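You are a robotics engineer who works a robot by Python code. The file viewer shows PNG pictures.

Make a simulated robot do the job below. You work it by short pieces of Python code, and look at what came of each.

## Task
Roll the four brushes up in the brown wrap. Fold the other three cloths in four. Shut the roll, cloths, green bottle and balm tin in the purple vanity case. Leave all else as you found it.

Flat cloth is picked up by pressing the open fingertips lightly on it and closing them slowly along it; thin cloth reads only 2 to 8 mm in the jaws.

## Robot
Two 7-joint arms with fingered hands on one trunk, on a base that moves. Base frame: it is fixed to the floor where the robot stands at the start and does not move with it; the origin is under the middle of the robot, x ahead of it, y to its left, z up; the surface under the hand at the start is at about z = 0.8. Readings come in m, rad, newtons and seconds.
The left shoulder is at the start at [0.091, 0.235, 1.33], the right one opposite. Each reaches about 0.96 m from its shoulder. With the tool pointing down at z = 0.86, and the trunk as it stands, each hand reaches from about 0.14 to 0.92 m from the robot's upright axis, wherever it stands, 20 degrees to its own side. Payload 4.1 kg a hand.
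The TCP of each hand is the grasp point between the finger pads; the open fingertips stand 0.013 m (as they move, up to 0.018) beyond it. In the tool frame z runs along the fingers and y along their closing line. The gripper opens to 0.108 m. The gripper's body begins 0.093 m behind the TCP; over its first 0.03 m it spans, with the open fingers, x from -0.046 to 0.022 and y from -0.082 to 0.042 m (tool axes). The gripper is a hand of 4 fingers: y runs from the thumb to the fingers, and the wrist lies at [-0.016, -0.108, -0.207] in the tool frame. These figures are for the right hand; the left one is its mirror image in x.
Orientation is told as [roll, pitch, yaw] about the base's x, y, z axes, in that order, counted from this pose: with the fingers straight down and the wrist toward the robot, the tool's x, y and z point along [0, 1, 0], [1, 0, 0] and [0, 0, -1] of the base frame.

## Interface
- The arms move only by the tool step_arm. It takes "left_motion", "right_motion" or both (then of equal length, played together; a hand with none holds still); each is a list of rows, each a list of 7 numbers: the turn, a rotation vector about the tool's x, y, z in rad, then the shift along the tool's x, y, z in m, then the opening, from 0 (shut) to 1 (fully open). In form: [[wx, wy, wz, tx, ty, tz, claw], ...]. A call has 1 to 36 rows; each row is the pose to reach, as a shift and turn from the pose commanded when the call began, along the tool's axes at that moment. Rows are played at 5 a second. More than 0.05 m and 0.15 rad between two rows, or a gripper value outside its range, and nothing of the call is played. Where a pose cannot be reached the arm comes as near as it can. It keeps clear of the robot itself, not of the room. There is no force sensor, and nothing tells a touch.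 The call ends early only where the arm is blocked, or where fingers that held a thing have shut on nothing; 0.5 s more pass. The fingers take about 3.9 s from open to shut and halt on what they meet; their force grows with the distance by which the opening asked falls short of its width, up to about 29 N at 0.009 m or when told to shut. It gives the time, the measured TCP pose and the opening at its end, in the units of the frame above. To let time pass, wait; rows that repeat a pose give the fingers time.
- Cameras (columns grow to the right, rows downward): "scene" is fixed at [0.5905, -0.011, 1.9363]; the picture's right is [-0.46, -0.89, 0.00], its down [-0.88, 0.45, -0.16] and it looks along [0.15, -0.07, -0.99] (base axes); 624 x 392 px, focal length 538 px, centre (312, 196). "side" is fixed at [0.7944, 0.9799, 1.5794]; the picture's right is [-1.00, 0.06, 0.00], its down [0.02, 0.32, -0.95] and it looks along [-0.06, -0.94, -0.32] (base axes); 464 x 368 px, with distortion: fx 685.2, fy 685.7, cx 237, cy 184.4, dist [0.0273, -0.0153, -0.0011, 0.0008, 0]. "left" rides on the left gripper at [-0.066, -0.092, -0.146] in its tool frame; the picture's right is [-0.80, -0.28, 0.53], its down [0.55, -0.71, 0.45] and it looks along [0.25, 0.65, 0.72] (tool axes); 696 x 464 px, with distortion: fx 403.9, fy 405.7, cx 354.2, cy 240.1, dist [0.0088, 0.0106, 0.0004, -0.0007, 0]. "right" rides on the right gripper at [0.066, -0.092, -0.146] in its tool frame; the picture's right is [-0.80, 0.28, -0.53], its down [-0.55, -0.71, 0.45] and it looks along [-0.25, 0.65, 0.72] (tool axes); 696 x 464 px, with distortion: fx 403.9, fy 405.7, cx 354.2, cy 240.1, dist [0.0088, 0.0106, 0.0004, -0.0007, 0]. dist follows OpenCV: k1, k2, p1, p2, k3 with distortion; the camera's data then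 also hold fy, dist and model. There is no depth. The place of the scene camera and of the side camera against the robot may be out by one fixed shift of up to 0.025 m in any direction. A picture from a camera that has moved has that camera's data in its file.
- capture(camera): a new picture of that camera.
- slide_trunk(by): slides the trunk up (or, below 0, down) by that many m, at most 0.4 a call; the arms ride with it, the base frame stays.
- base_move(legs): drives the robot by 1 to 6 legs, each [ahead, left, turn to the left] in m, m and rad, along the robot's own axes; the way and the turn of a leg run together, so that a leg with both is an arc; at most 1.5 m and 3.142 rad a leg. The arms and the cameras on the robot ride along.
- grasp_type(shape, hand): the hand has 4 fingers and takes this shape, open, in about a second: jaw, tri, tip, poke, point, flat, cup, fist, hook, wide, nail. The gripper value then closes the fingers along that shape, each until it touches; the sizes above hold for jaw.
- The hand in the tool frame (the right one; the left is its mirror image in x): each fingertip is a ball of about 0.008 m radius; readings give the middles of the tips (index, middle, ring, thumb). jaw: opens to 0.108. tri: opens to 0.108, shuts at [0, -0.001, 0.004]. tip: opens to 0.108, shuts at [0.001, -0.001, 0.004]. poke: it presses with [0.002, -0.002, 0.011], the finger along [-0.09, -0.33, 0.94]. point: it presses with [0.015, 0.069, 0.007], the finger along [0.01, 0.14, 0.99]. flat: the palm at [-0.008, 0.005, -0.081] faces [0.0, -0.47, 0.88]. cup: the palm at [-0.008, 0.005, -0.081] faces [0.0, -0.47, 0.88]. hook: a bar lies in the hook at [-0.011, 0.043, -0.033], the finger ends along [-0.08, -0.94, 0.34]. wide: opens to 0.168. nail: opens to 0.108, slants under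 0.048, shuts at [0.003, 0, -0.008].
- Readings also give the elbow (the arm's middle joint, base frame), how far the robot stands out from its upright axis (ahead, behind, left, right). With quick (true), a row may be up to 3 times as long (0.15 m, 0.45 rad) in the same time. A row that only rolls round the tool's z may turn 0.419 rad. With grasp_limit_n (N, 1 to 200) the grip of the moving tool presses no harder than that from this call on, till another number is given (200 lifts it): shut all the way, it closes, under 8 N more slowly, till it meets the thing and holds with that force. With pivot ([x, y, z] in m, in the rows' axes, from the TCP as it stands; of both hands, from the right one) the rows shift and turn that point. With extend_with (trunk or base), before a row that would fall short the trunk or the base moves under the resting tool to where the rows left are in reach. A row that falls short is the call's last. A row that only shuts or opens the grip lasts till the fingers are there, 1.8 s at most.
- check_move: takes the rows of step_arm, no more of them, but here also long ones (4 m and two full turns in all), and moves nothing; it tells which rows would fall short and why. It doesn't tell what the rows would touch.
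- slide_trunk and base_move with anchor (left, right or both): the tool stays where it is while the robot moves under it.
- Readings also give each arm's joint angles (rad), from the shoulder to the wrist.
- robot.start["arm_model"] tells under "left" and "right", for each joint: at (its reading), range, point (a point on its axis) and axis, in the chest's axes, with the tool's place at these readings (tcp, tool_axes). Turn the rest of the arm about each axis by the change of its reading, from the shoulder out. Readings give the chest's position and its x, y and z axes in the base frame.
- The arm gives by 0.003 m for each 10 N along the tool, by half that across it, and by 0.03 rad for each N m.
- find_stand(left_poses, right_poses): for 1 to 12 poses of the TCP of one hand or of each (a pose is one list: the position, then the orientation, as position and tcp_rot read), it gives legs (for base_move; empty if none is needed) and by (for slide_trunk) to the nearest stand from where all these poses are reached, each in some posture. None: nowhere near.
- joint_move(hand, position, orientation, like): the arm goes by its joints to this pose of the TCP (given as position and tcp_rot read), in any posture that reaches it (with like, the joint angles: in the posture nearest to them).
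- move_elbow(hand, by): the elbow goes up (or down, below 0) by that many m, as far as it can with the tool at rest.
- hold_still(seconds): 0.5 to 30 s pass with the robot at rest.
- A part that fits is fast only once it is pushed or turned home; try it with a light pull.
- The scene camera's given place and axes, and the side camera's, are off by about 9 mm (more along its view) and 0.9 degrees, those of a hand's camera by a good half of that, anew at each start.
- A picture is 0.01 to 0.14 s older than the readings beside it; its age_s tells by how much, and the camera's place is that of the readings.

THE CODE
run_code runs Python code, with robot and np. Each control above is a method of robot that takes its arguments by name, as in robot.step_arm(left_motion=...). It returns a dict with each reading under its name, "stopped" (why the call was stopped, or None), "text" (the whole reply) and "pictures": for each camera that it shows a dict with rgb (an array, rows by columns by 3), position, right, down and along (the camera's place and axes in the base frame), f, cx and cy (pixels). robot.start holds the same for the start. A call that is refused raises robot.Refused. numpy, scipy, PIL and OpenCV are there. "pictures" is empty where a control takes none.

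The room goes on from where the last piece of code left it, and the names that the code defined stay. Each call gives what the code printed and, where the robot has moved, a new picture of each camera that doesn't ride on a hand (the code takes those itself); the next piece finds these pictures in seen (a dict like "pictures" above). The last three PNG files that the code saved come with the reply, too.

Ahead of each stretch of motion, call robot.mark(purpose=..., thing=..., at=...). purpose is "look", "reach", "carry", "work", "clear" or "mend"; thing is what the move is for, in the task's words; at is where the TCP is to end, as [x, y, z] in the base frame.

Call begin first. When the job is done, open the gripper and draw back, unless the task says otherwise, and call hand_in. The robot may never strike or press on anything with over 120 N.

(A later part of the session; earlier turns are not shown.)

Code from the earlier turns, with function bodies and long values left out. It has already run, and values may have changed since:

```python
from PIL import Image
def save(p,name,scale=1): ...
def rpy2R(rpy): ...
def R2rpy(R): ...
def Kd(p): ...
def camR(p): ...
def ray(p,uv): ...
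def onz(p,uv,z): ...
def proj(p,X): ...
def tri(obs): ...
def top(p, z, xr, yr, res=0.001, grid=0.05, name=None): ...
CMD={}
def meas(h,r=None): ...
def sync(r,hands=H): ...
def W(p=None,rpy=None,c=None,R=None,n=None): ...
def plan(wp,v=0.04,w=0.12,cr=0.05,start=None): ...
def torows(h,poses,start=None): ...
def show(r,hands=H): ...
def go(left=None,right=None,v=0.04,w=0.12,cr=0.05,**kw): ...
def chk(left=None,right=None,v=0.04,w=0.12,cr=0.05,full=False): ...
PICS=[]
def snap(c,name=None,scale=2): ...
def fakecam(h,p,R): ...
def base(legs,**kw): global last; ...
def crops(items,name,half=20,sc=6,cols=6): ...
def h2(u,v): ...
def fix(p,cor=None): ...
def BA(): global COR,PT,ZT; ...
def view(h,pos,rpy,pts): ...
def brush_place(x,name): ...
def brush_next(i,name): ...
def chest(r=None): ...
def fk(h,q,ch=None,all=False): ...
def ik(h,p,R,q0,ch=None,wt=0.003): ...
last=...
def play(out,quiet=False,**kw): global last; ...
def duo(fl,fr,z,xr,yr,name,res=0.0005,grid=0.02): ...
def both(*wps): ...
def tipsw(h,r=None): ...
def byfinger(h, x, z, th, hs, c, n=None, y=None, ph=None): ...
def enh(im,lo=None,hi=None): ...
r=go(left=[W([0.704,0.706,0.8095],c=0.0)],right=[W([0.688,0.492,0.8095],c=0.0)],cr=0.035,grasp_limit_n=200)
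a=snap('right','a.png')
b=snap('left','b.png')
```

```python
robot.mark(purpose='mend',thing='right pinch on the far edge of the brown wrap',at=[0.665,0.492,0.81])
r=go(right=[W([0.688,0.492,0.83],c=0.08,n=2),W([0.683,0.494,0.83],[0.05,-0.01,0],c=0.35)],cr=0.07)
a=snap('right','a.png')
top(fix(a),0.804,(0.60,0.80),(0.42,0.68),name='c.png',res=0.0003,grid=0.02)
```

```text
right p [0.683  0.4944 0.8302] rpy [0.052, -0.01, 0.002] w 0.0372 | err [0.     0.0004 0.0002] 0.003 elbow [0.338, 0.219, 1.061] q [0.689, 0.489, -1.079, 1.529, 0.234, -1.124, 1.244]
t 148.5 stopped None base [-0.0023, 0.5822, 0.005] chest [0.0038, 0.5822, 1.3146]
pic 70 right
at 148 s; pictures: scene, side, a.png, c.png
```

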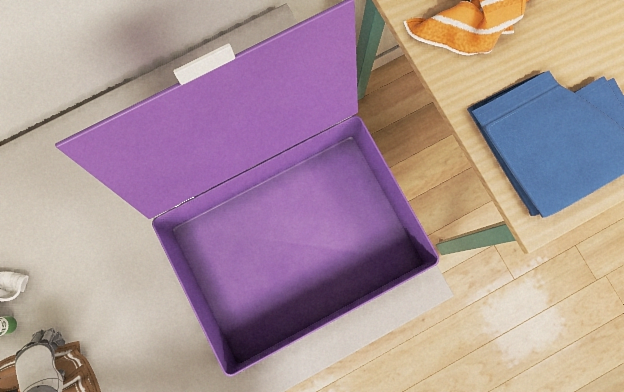

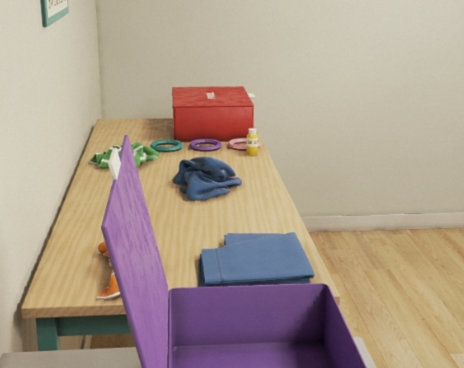

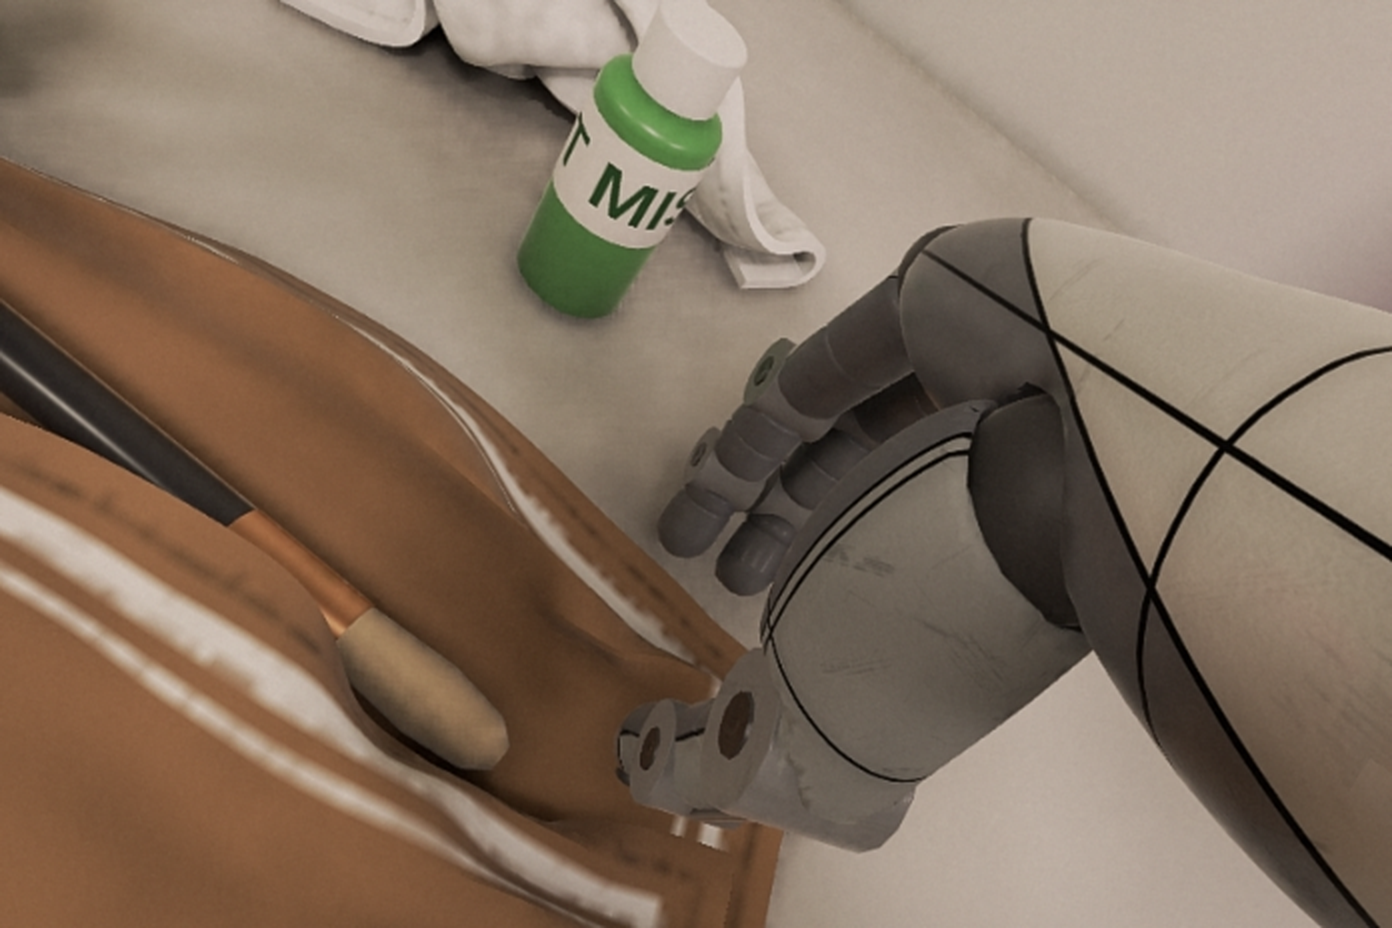

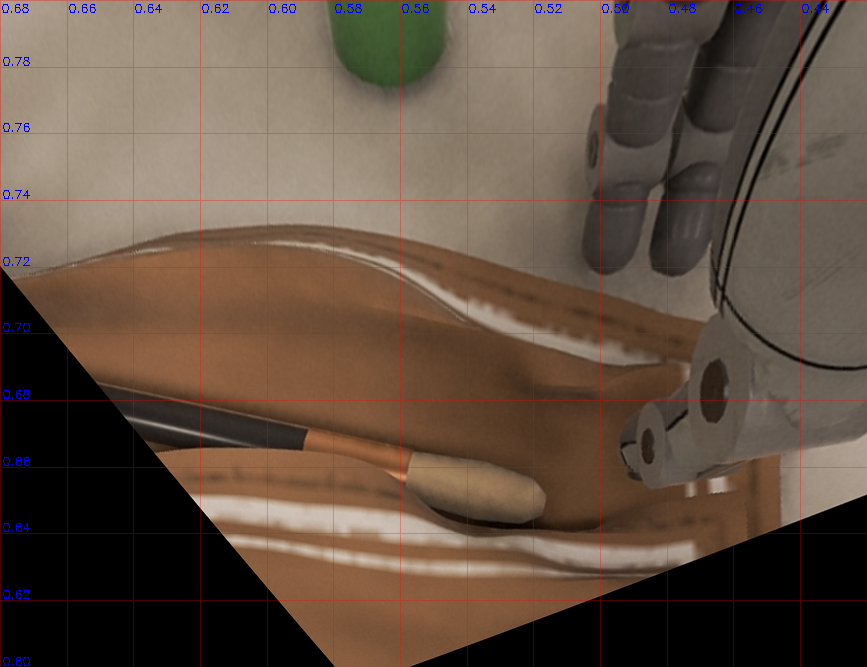

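```python
r=go(right=[W([0.680,0.494,0.8095],[0.05,-0.01,0],n=3)])
print(tipsw('right'))
r=go(right=[W([0.663,0.494,0.8095],[0.05,-0.05,0],c=0.0)],cr=0.035,grasp_limit_n=200)
print(r['right_fingertips'],r['left_width'])
a=snap('right','a.png')
```

```text
right p [0.6804 0.4937 0.8128] rpy [0.052, -0.01, 0.002] w 0.0388 | err [ 0.0004 -0.0003  0.0033] 0.003 elbow [0.333, 0.223, 1.054] q [0.67, 0.473, -1.086, 1.489, 0.209, -1.086, 1.246]
t 149.6 stopped None base [-0.0022, 0.5822, 0.005] chest [0.0031, 0.5823, 1.3148]
[[0.7064 0.5023 0.8103]
 [0.7075 0.4841 0.8084]
 [0.7079 0.4658 0.8118]
 [0.6532 0.4917 0.8098]]
right p [0.6629 0.4948 0.8116] rpy [0.054, -0.047, 0.002] w 0.0027 | err [-0.0001  0.0008  0.0021] 0.005 elbow [0.317, 0.215, 1.043] q [0.62, 0.485, -1.086, 1.55, 0.127, -1.098, 1.281]
t 152.5 stopped None base [-0.0023, 0.5822, 0.005] chest [0.003, 0.5823, 1.3147]
[[0.0092, 0.0091, 0.0046], [-0.0104, 0.0072, 0.0021], [-0.0267, 0.0044, -0.0006], [0.0028, 0.0009, -0.0008]] 0.0004
pic 71 right
at 152 s; pictures: scene, side, a.png
```

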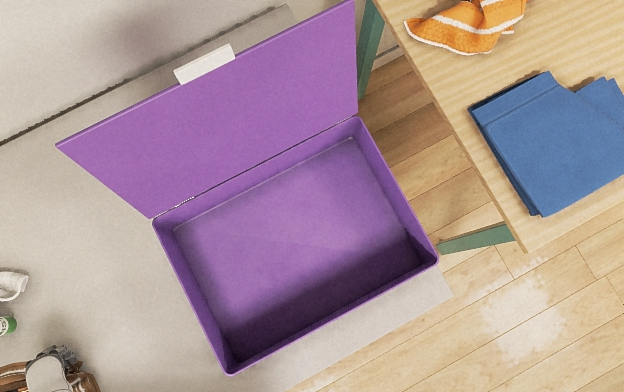

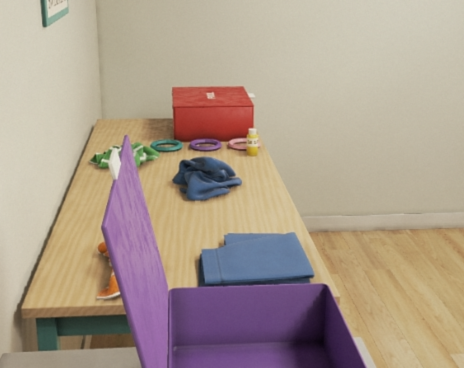

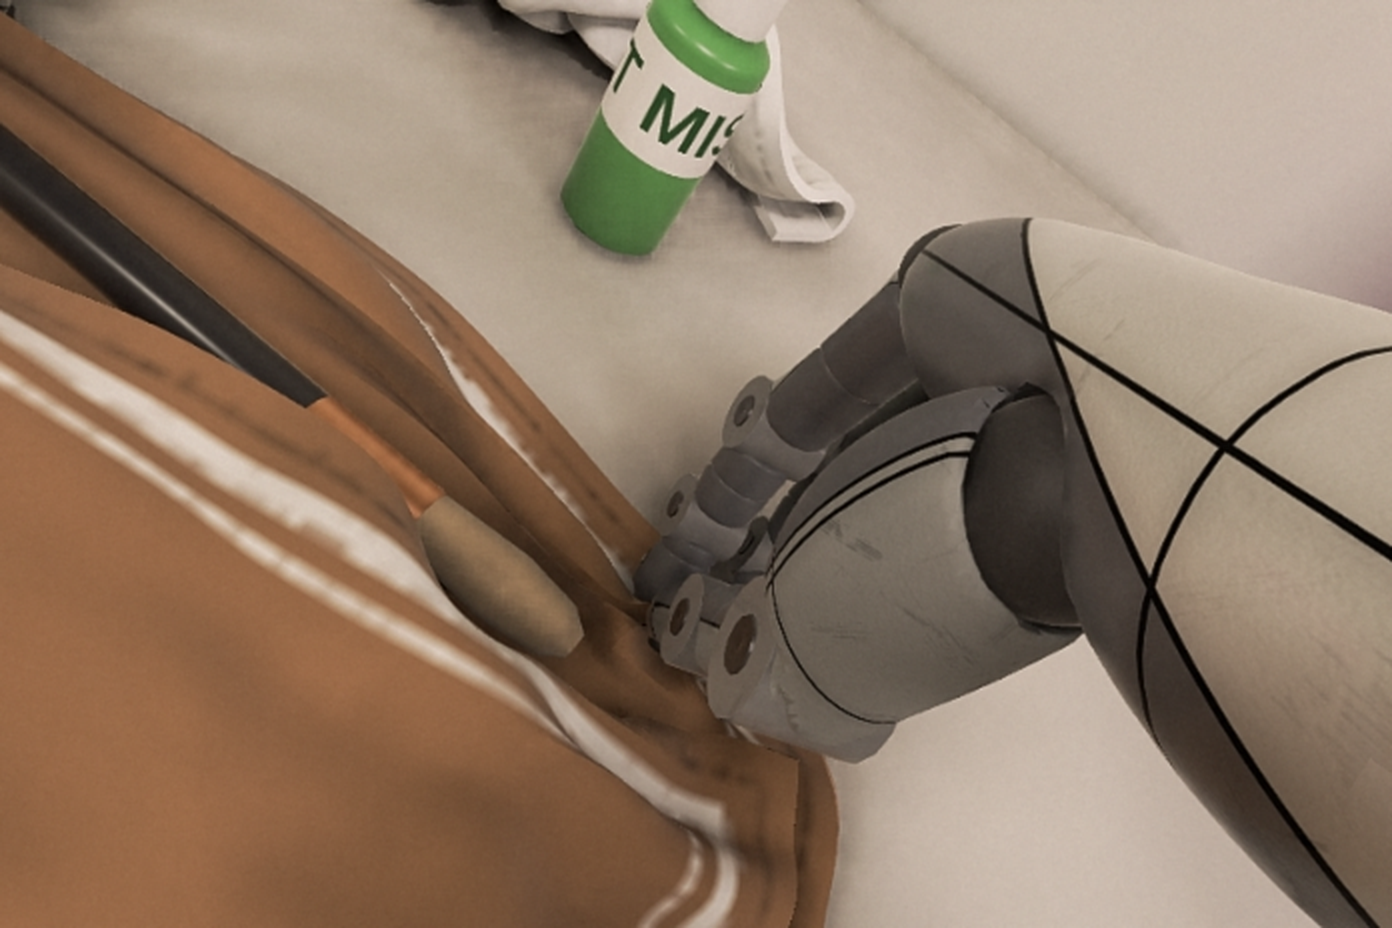

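```python
robot.mark(purpose='work',thing='wrap the far edge round the brushes',at=[0.48,0.494,0.83])
try:
    r=go(left=[W([0.695,0.706,0.84],n=5)],right=[W([0.660,0.494,0.838])])
except RuntimeError as e: print(e)
print(last['left_fingertips'],last['right_fingertips'])
a=snap('right','a.png'); b=snap('left','b.png')
```

```text
left p [0.6947 0.706  0.8408] rpy [-0.049, 0.002, -0.002] w 0.0004 | err [-0.0003  0.      0.0008] 0.003 elbow [0.37, 0.987, 1.126] q [0.86, 0.646, -1.321, 1.56, 0.375, -1.014, 1.417]
right p [0.6596 0.4938 0.8383] rpy [0.051, -0.052, 0.002] w 0.0 | err [-0.0004 -0.0002  0.0003] 0.003 elbow [0.322, 0.205, 1.052] q [0.639, 0.518, -1.082, 1.641, 0.15, -1.169, 1.286]
t 154.0 stopped None base [-0.0023, 0.5822, 0.005] chest [0.0047, 0.5821, 1.3139]
[[-0.0109, 0.0075, 0.004], [0.0103, 0.007, 0.0028], [0.0276, 0.0023, -0.0006], [-0.002, -0.0024, 0.0009]] [[0.0114, 0.0088, 0.0048], [-0.009, 0.0056, 0.0033], [-0.0271, 0.0019, 0.0004], [0.0023, 0.0009, 0.0001]]
pic 72 right
pic 73 left
at 154 s; pictures: scene, side, a.png, b.png
```

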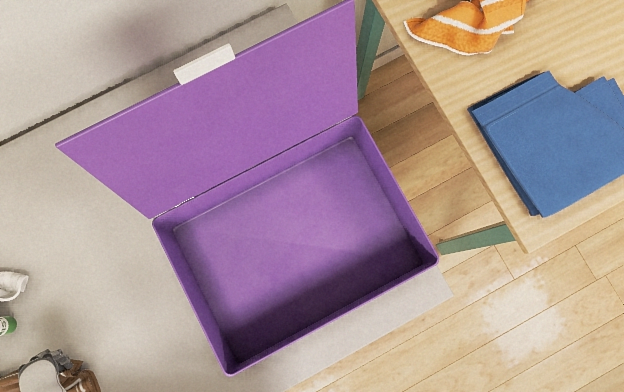

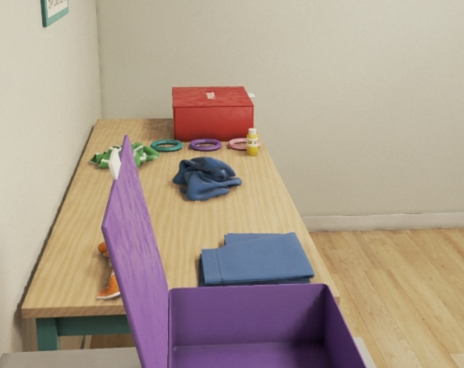

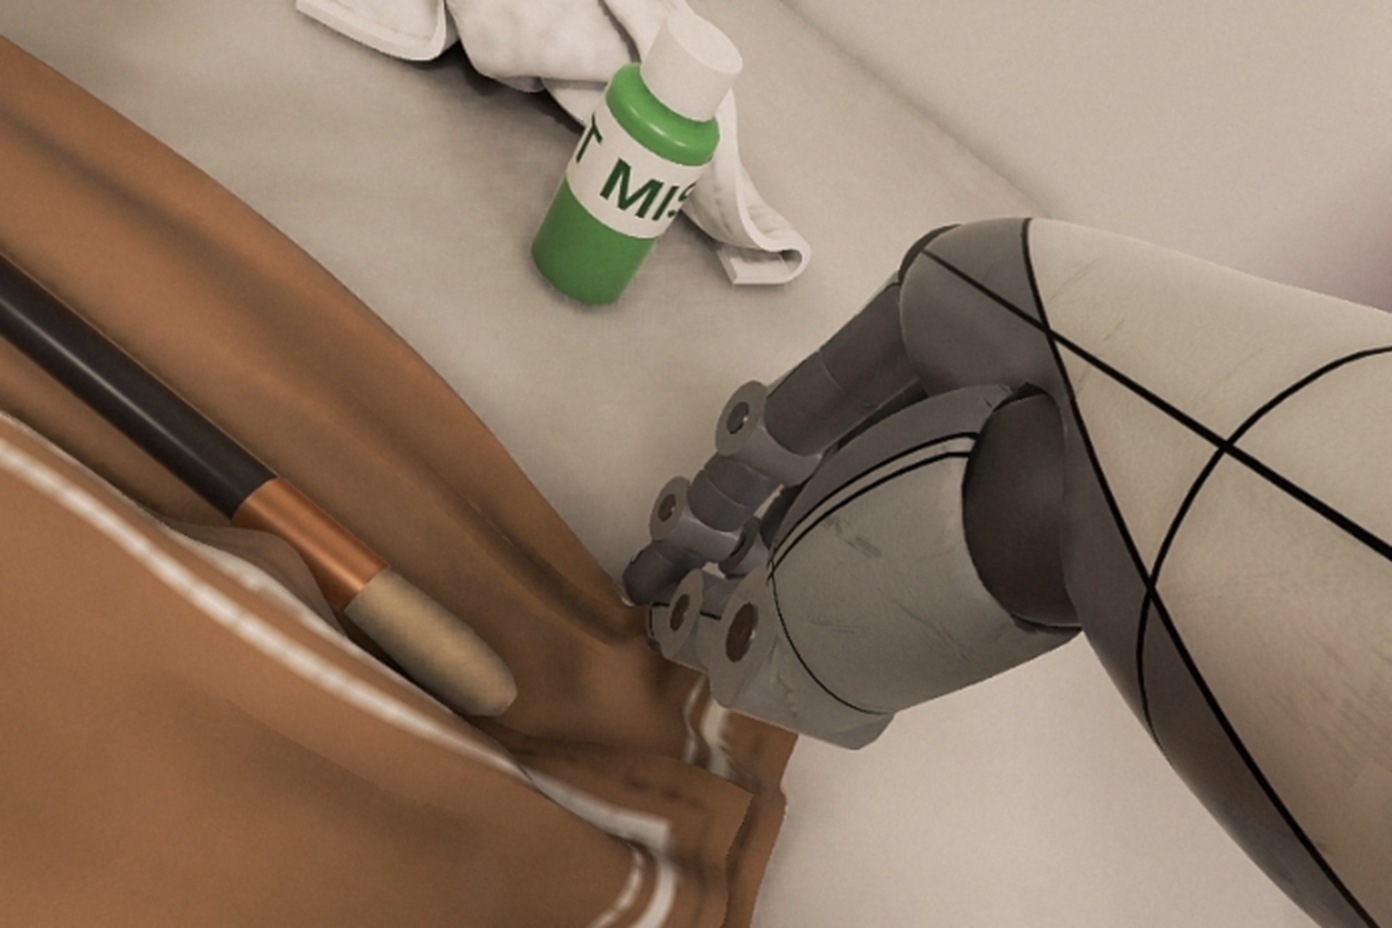

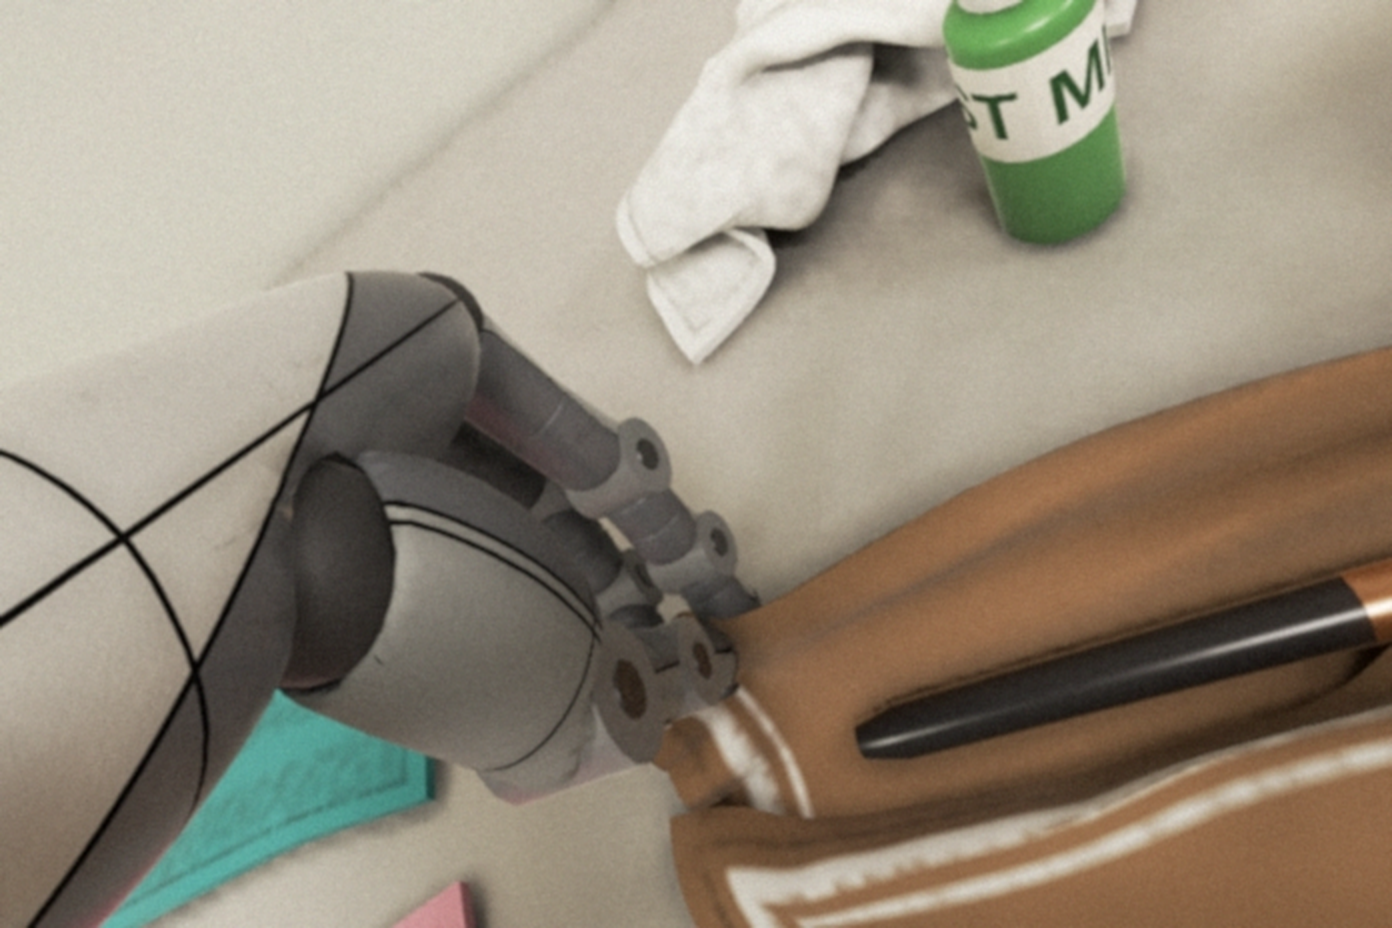

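```python
try:
    r=go(left=[W([0.655,0.704,0.865],[-0.05,-0.05,0],n=5)],right=[W([0.635,0.494,0.858],[0.05,-0.08,0])])
except RuntimeError as e: print(e)
print(last['left_fingertips'],last['right_fingertips'])
a=snap('right','a.png'); b=snap('left','b.png')
```

```text
left p [0.6547 0.7044 0.8649] rpy [-0.054, -0.049, 0.0] w 0.0004 | err [-0.0003  0.0004 -0.0001] 0.004 elbow [0.351, 1.013, 1.125] q [0.81, 0.712, -1.314, 1.758, 0.262, -1.119, 1.499]
right p [0.6352 0.4939 0.8581] rpy [0.051, -0.075, 0.003] w 0.0 | err [ 0.0002 -0.0001  0.0001] 0.006 elbow [0.31, 0.1921, 1.049] q [0.604, 0.546, -1.077, 1.763, 0.106, -1.243, 1.304]
t 155.6 stopped None base [-0.0022, 0.5822, 0.005] chest [0.0044, 0.5822, 1.3146]
[[-0.0109, 0.0075, 0.004], [0.0103, 0.007, 0.0028], [0.0276, 0.0023, -0.0006], [-0.002, -0.0024, 0.0009]] [[0.0112, 0.0077, 0.0045], [-0.0102, 0.0059, 0.0037], [-0.0269, 0.0016, -0.0002], [0.0023, 0.0009, 0.0001]]
pic 74 right
pic 75 left
at 156 s; pictures: scene, side, a.png, b.png
```

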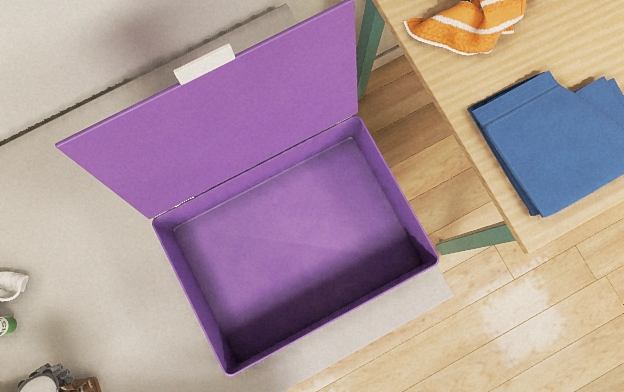

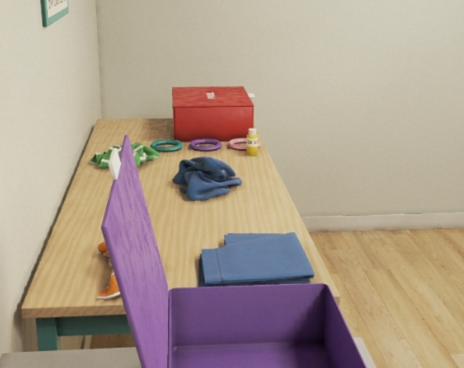

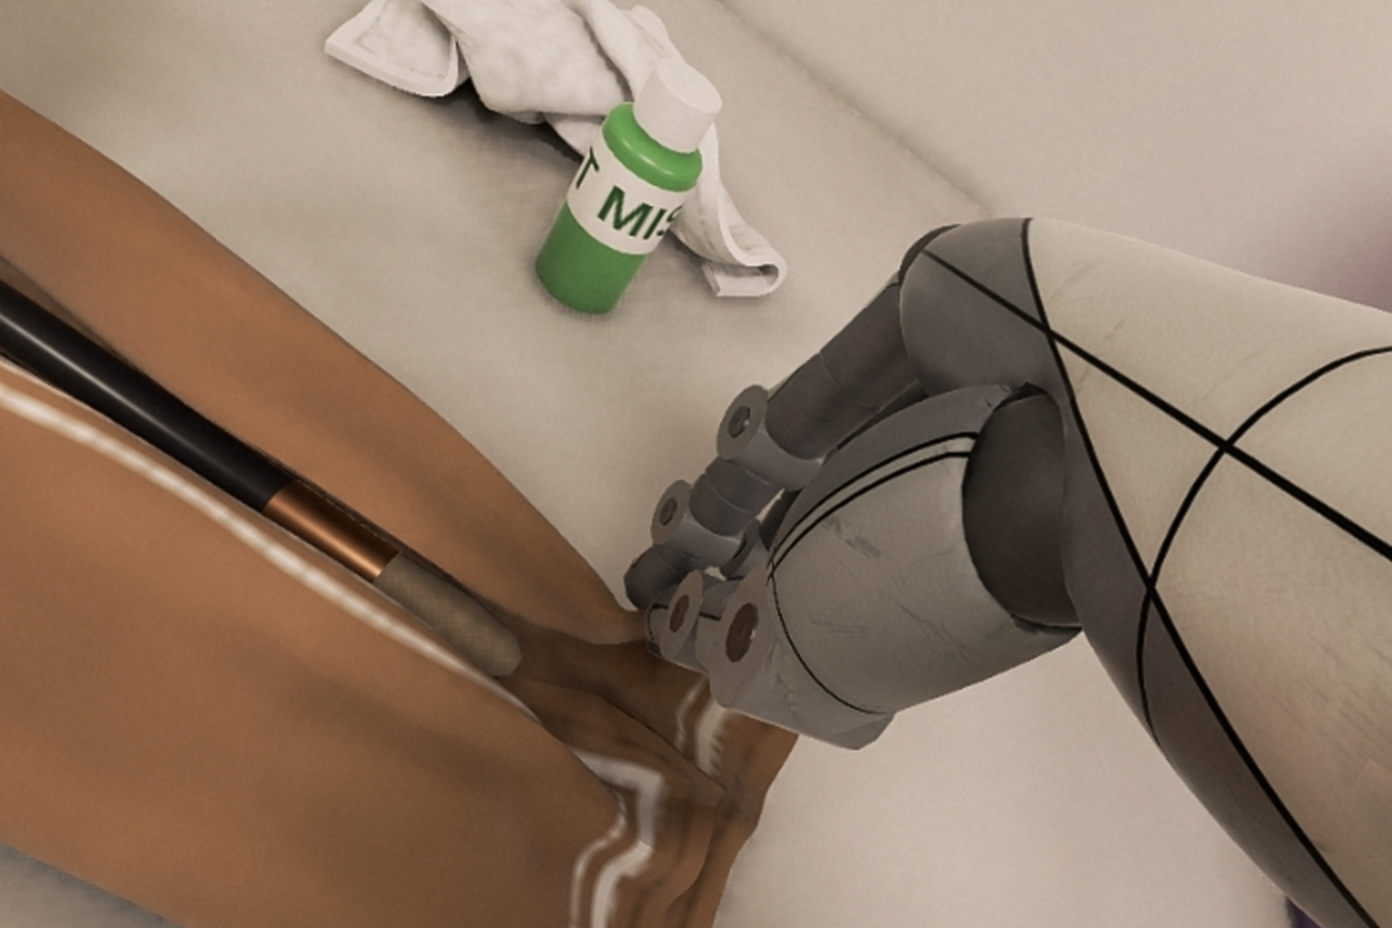

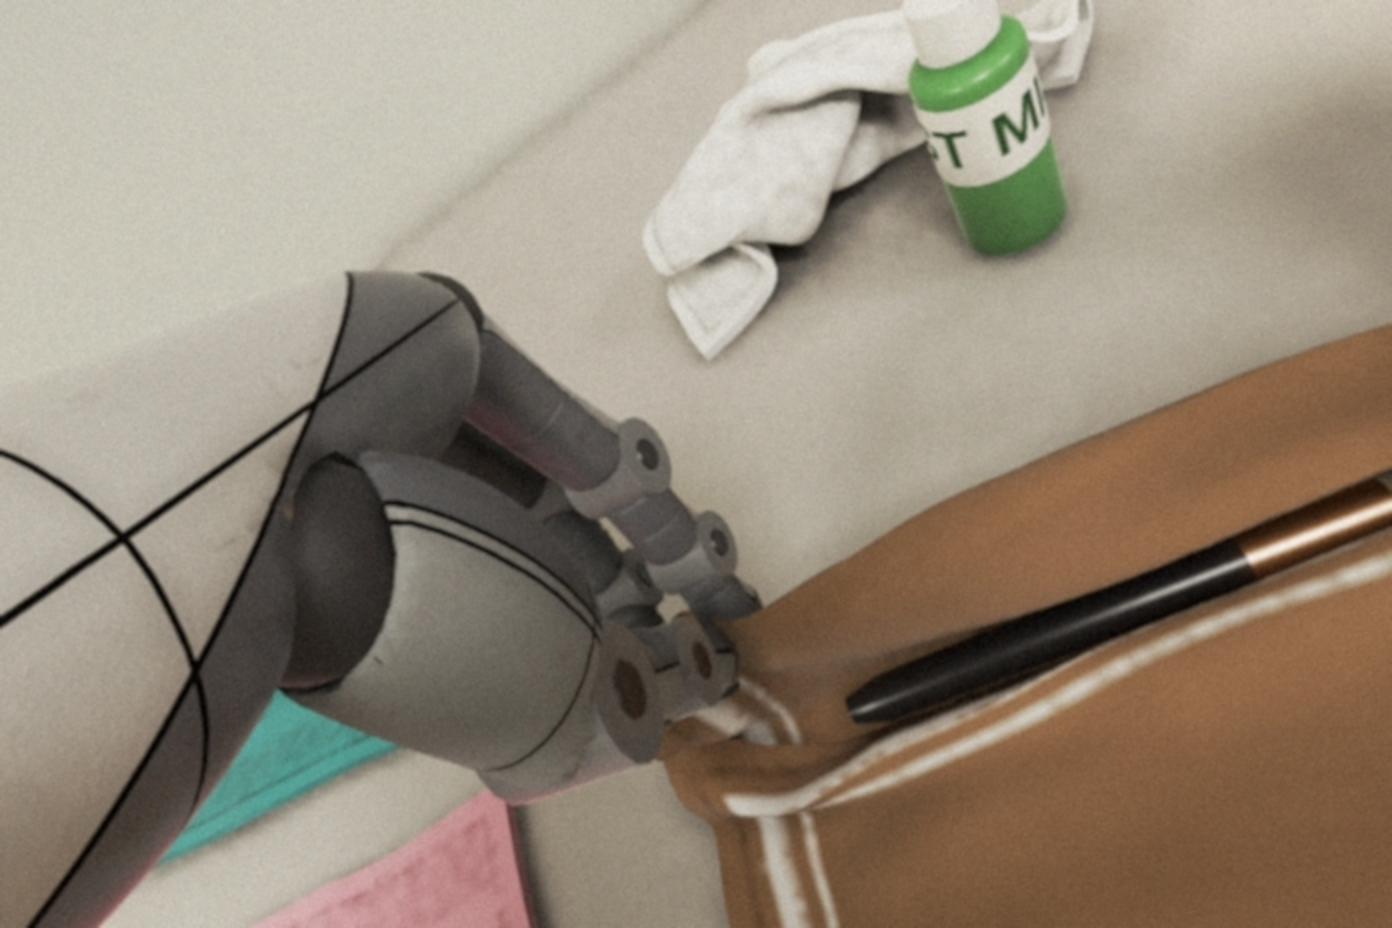

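```python
fr,fl=fix(PICS[74]),fix(PICS[75])
print('ferrule L',tri([(fr,h2(278,497)),(fl,h2(1247,560))]))
print('ferrule R',tri([(fr,h2(388,566)),(fl,h2(1390,487))]))
duo(fl,fr,0.82,(0.52,0.72),(0.42,0.78),'c.png',res=0.0004)
print(onz(fr,[h2(0,845),h2(165,920)],0.803))
```

```text
ferrule L (array([0.6392, 0.5888, 0.8146]), [0.0007045268709726477, 0.0007045268709725411])
ferrule R (array([0.6375, 0.5586, 0.8163]), [0.0004686736198490194, 0.00046867361984890475])
[[0.5605 0.586  0.803 ]
 [0.5594 0.5554 0.803 ]]
at 156 s; pictures: c.png
```

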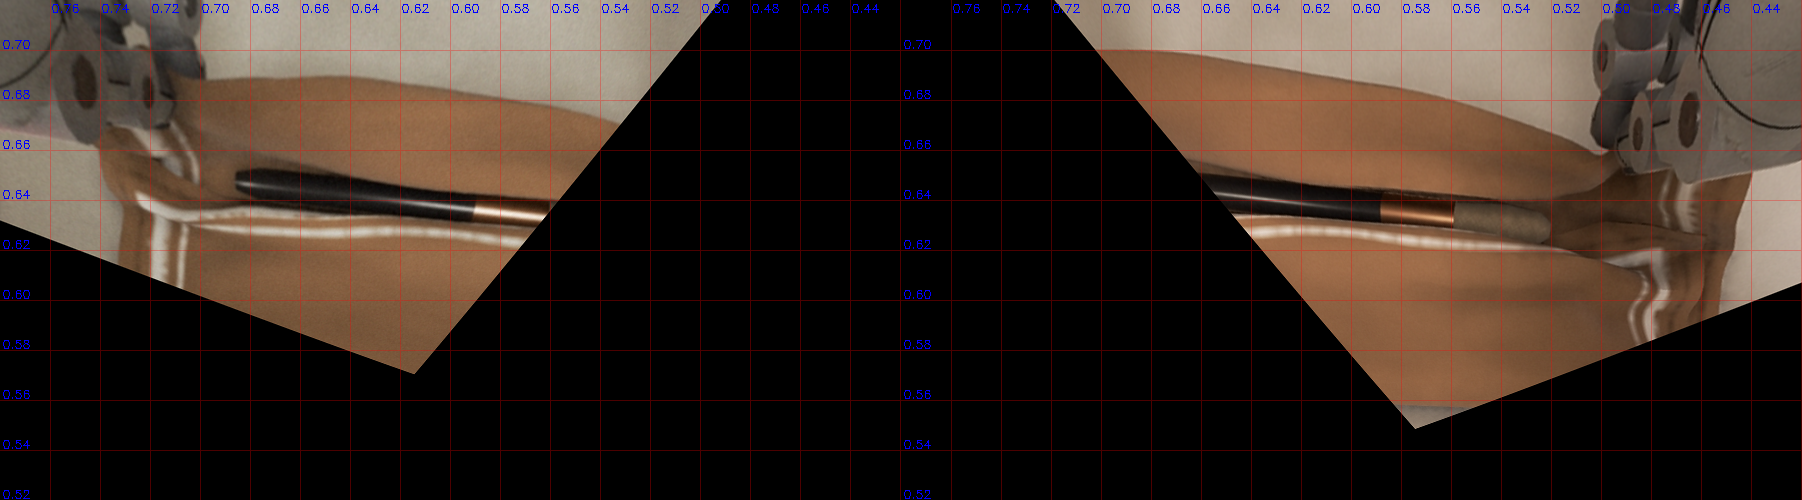

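```python
try:
    r=go(left=[W([0.60,0.704,0.868],[-0.05,-0.15,0],n=3),W([0.552,0.705,0.860],[-0.05,-0.25,0],n=4)],right=[W([0.597,0.494,0.862],[0.05,-0.15,0]),W([0.56,0.493,0.856],[0.05,-0.25,0])])
except RuntimeError as e: print(e)
a=snap('right','a.png'); b=snap('left','b.png')
duo(fix(b),fix(a),0.815,(0.48,0.68),(0.42,0.78),'c.png',res=0.0004)
```

```text
left p [0.5515 0.7051 0.8603] rpy [-0.052, -0.246, 0.003] w 0.0004 | err [-0.0005  0.0001  0.0003] 0.005 elbow [0.281, 1.046, 1.08] q [0.586, 0.764, -1.384, 2.005, -0.218, -1.267, 1.681]
right p [0.5598 0.4933 0.8566] rpy [0.051, -0.251, 0.004] w 0.0 | err [-0.0002  0.0003  0.0006] 0.004 elbow [0.246, 0.168, 1.018] q [0.422, 0.586, -1.157, 1.937, -0.269, -1.271, 1.435]
t 157.5 stopped None base [-0.0022, 0.5822, 0.005] chest [0.0031, 0.5822, 1.3144]
pic 76 right
pic 77 left
at 158 s; pictures: scene, side, a.png, b.png, c.png
```

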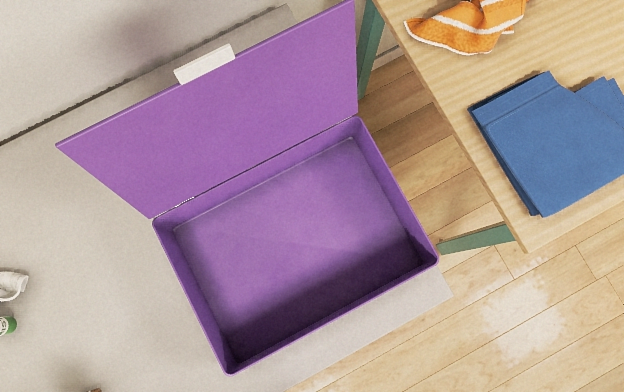

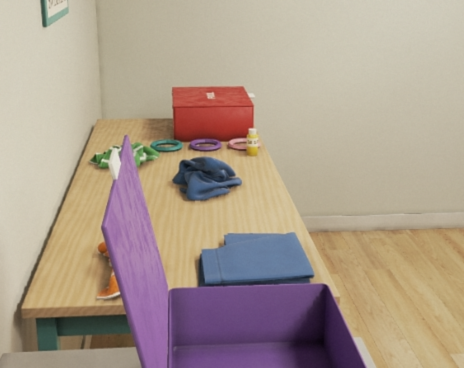

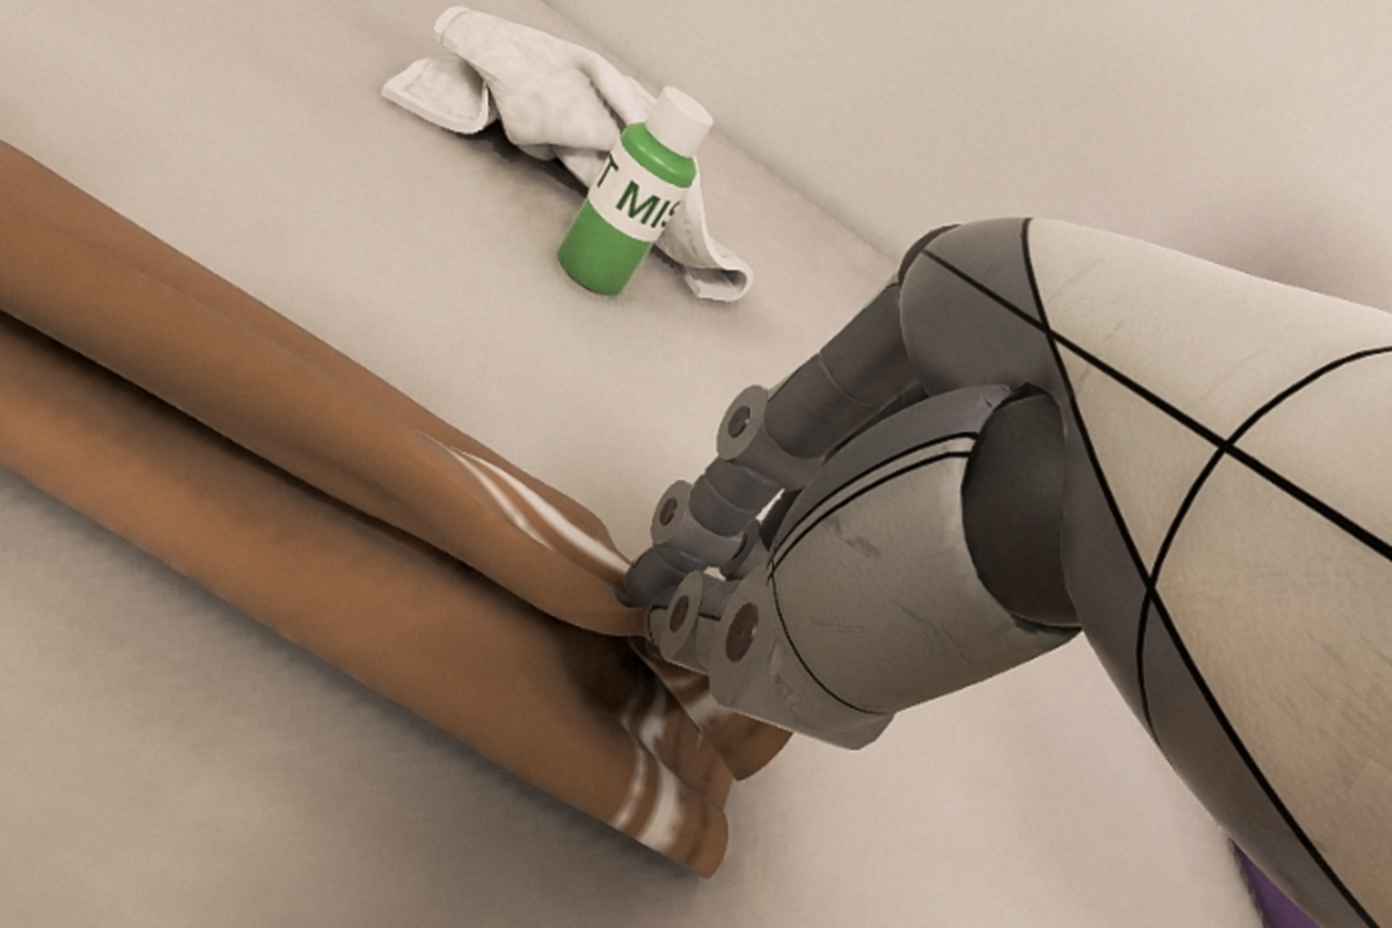

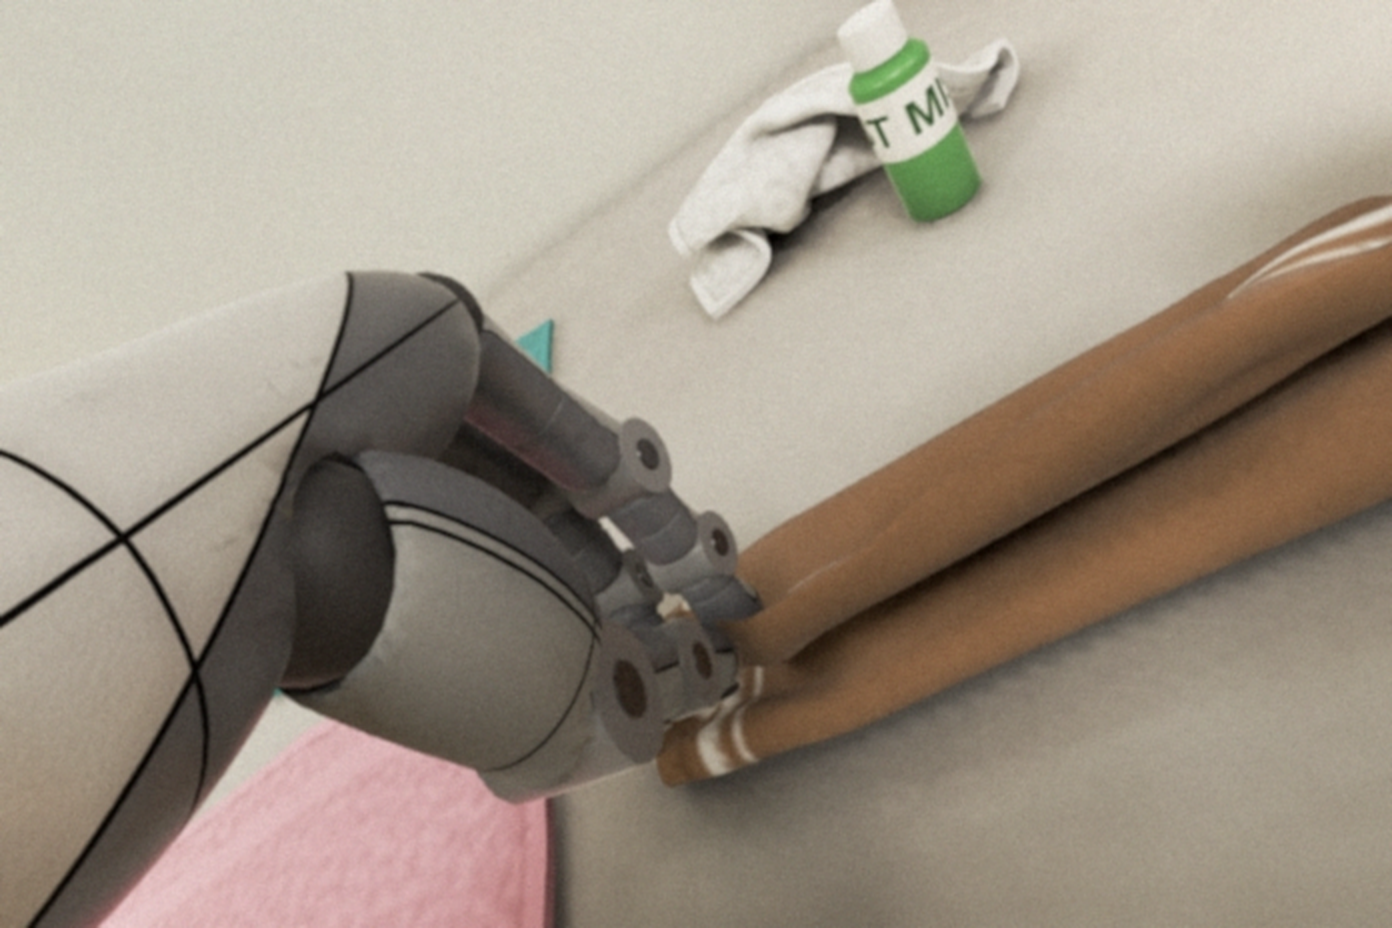

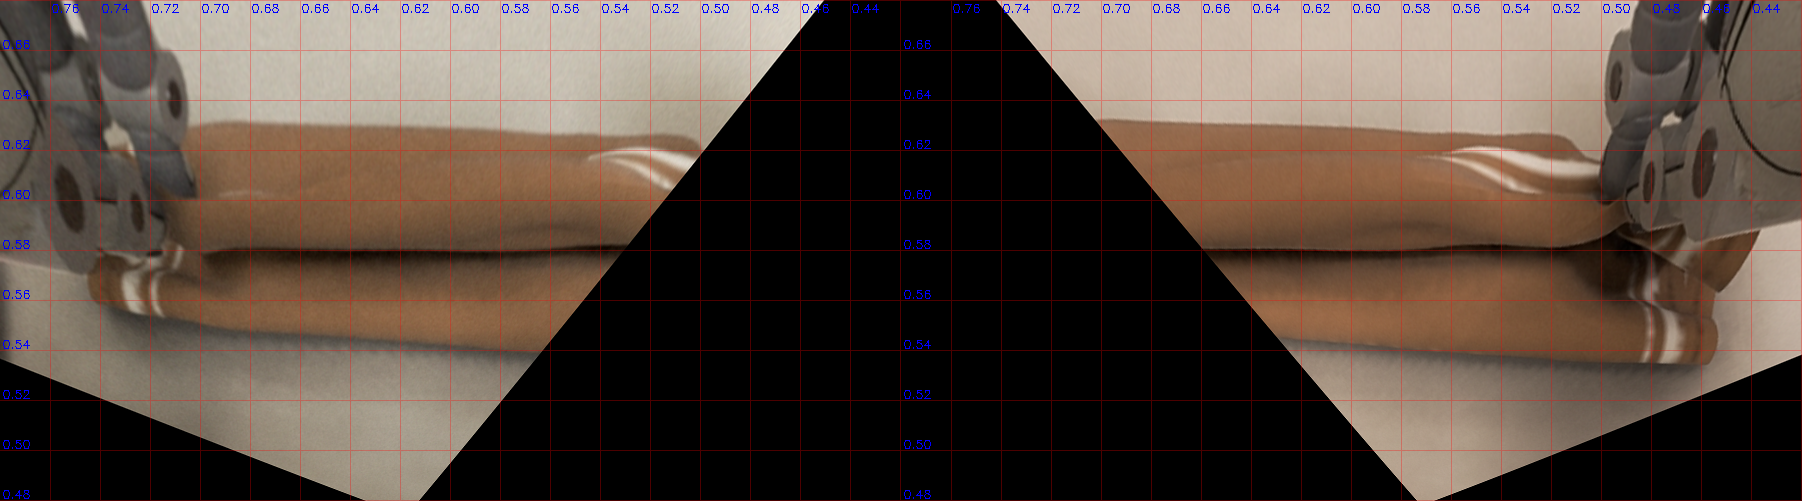

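```python
L=[W([0.515,0.706,0.852],[-0.05,-0.5,0],n=4),W([0.492,0.706,0.832],[-0.05,-0.7,0],n=4)]
Rr=[W([0.526,0.492,0.85],[0.05,-0.5,0]),W([0.503,0.492,0.832],[0.05,-0.7,0])]
r=chk(left=L,right=Rr)
if 'every row' in r['text']:
    try: r=go(left=L,right=Rr)
    except RuntimeError as e: print(e)
    a=snap('right','a.png'); b=snap('left','b.png')
```

```text
8 rows: every row is in reach
left fingertips at the last pose, as now bent (base frame): [[0.5, 0.694, 0.834], [0.499, 0.716, 0.834], [0.494, 0.733, 0.832], [0.491, 0.704, 0.83]]
right fingertips at the last pose, as now bent (base frame): [[0.512, 0.503, 0.834], [0.51, 0.482, 0.833], [0.505, 0.465, 0.832], [0.503, 0.495, 0.832]]
left p [0.4919 0.7059 0.8315] rpy [-0.052, -0.702, 0.0] w 0.0004 | err [-0.0001 -0.0001 -0.0005] 0.003 elbow [0.202, 1.039, 1.027] q [0.351, 0.707, -1.482, 1.794, -1.016, -1.295, 2.007]
right p [0.5031 0.4922 0.832 ] rpy [0.051, -0.696, 0.0] w 0.0 | err [0.0001 0.0002 0.    ] 0.004 elbow [0.16, 0.164, 0.986] q [0.201, 0.572, -1.251, 1.747, -1.08, -1.147, 1.847]
t 159.7 stopped None base [-0.0022, 0.5822, 0.005] chest [0.0022, 0.5822, 1.3144]
pic 78 right
pic 79 left
at 160 s; pictures: scene, side, a.png, b.png
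```

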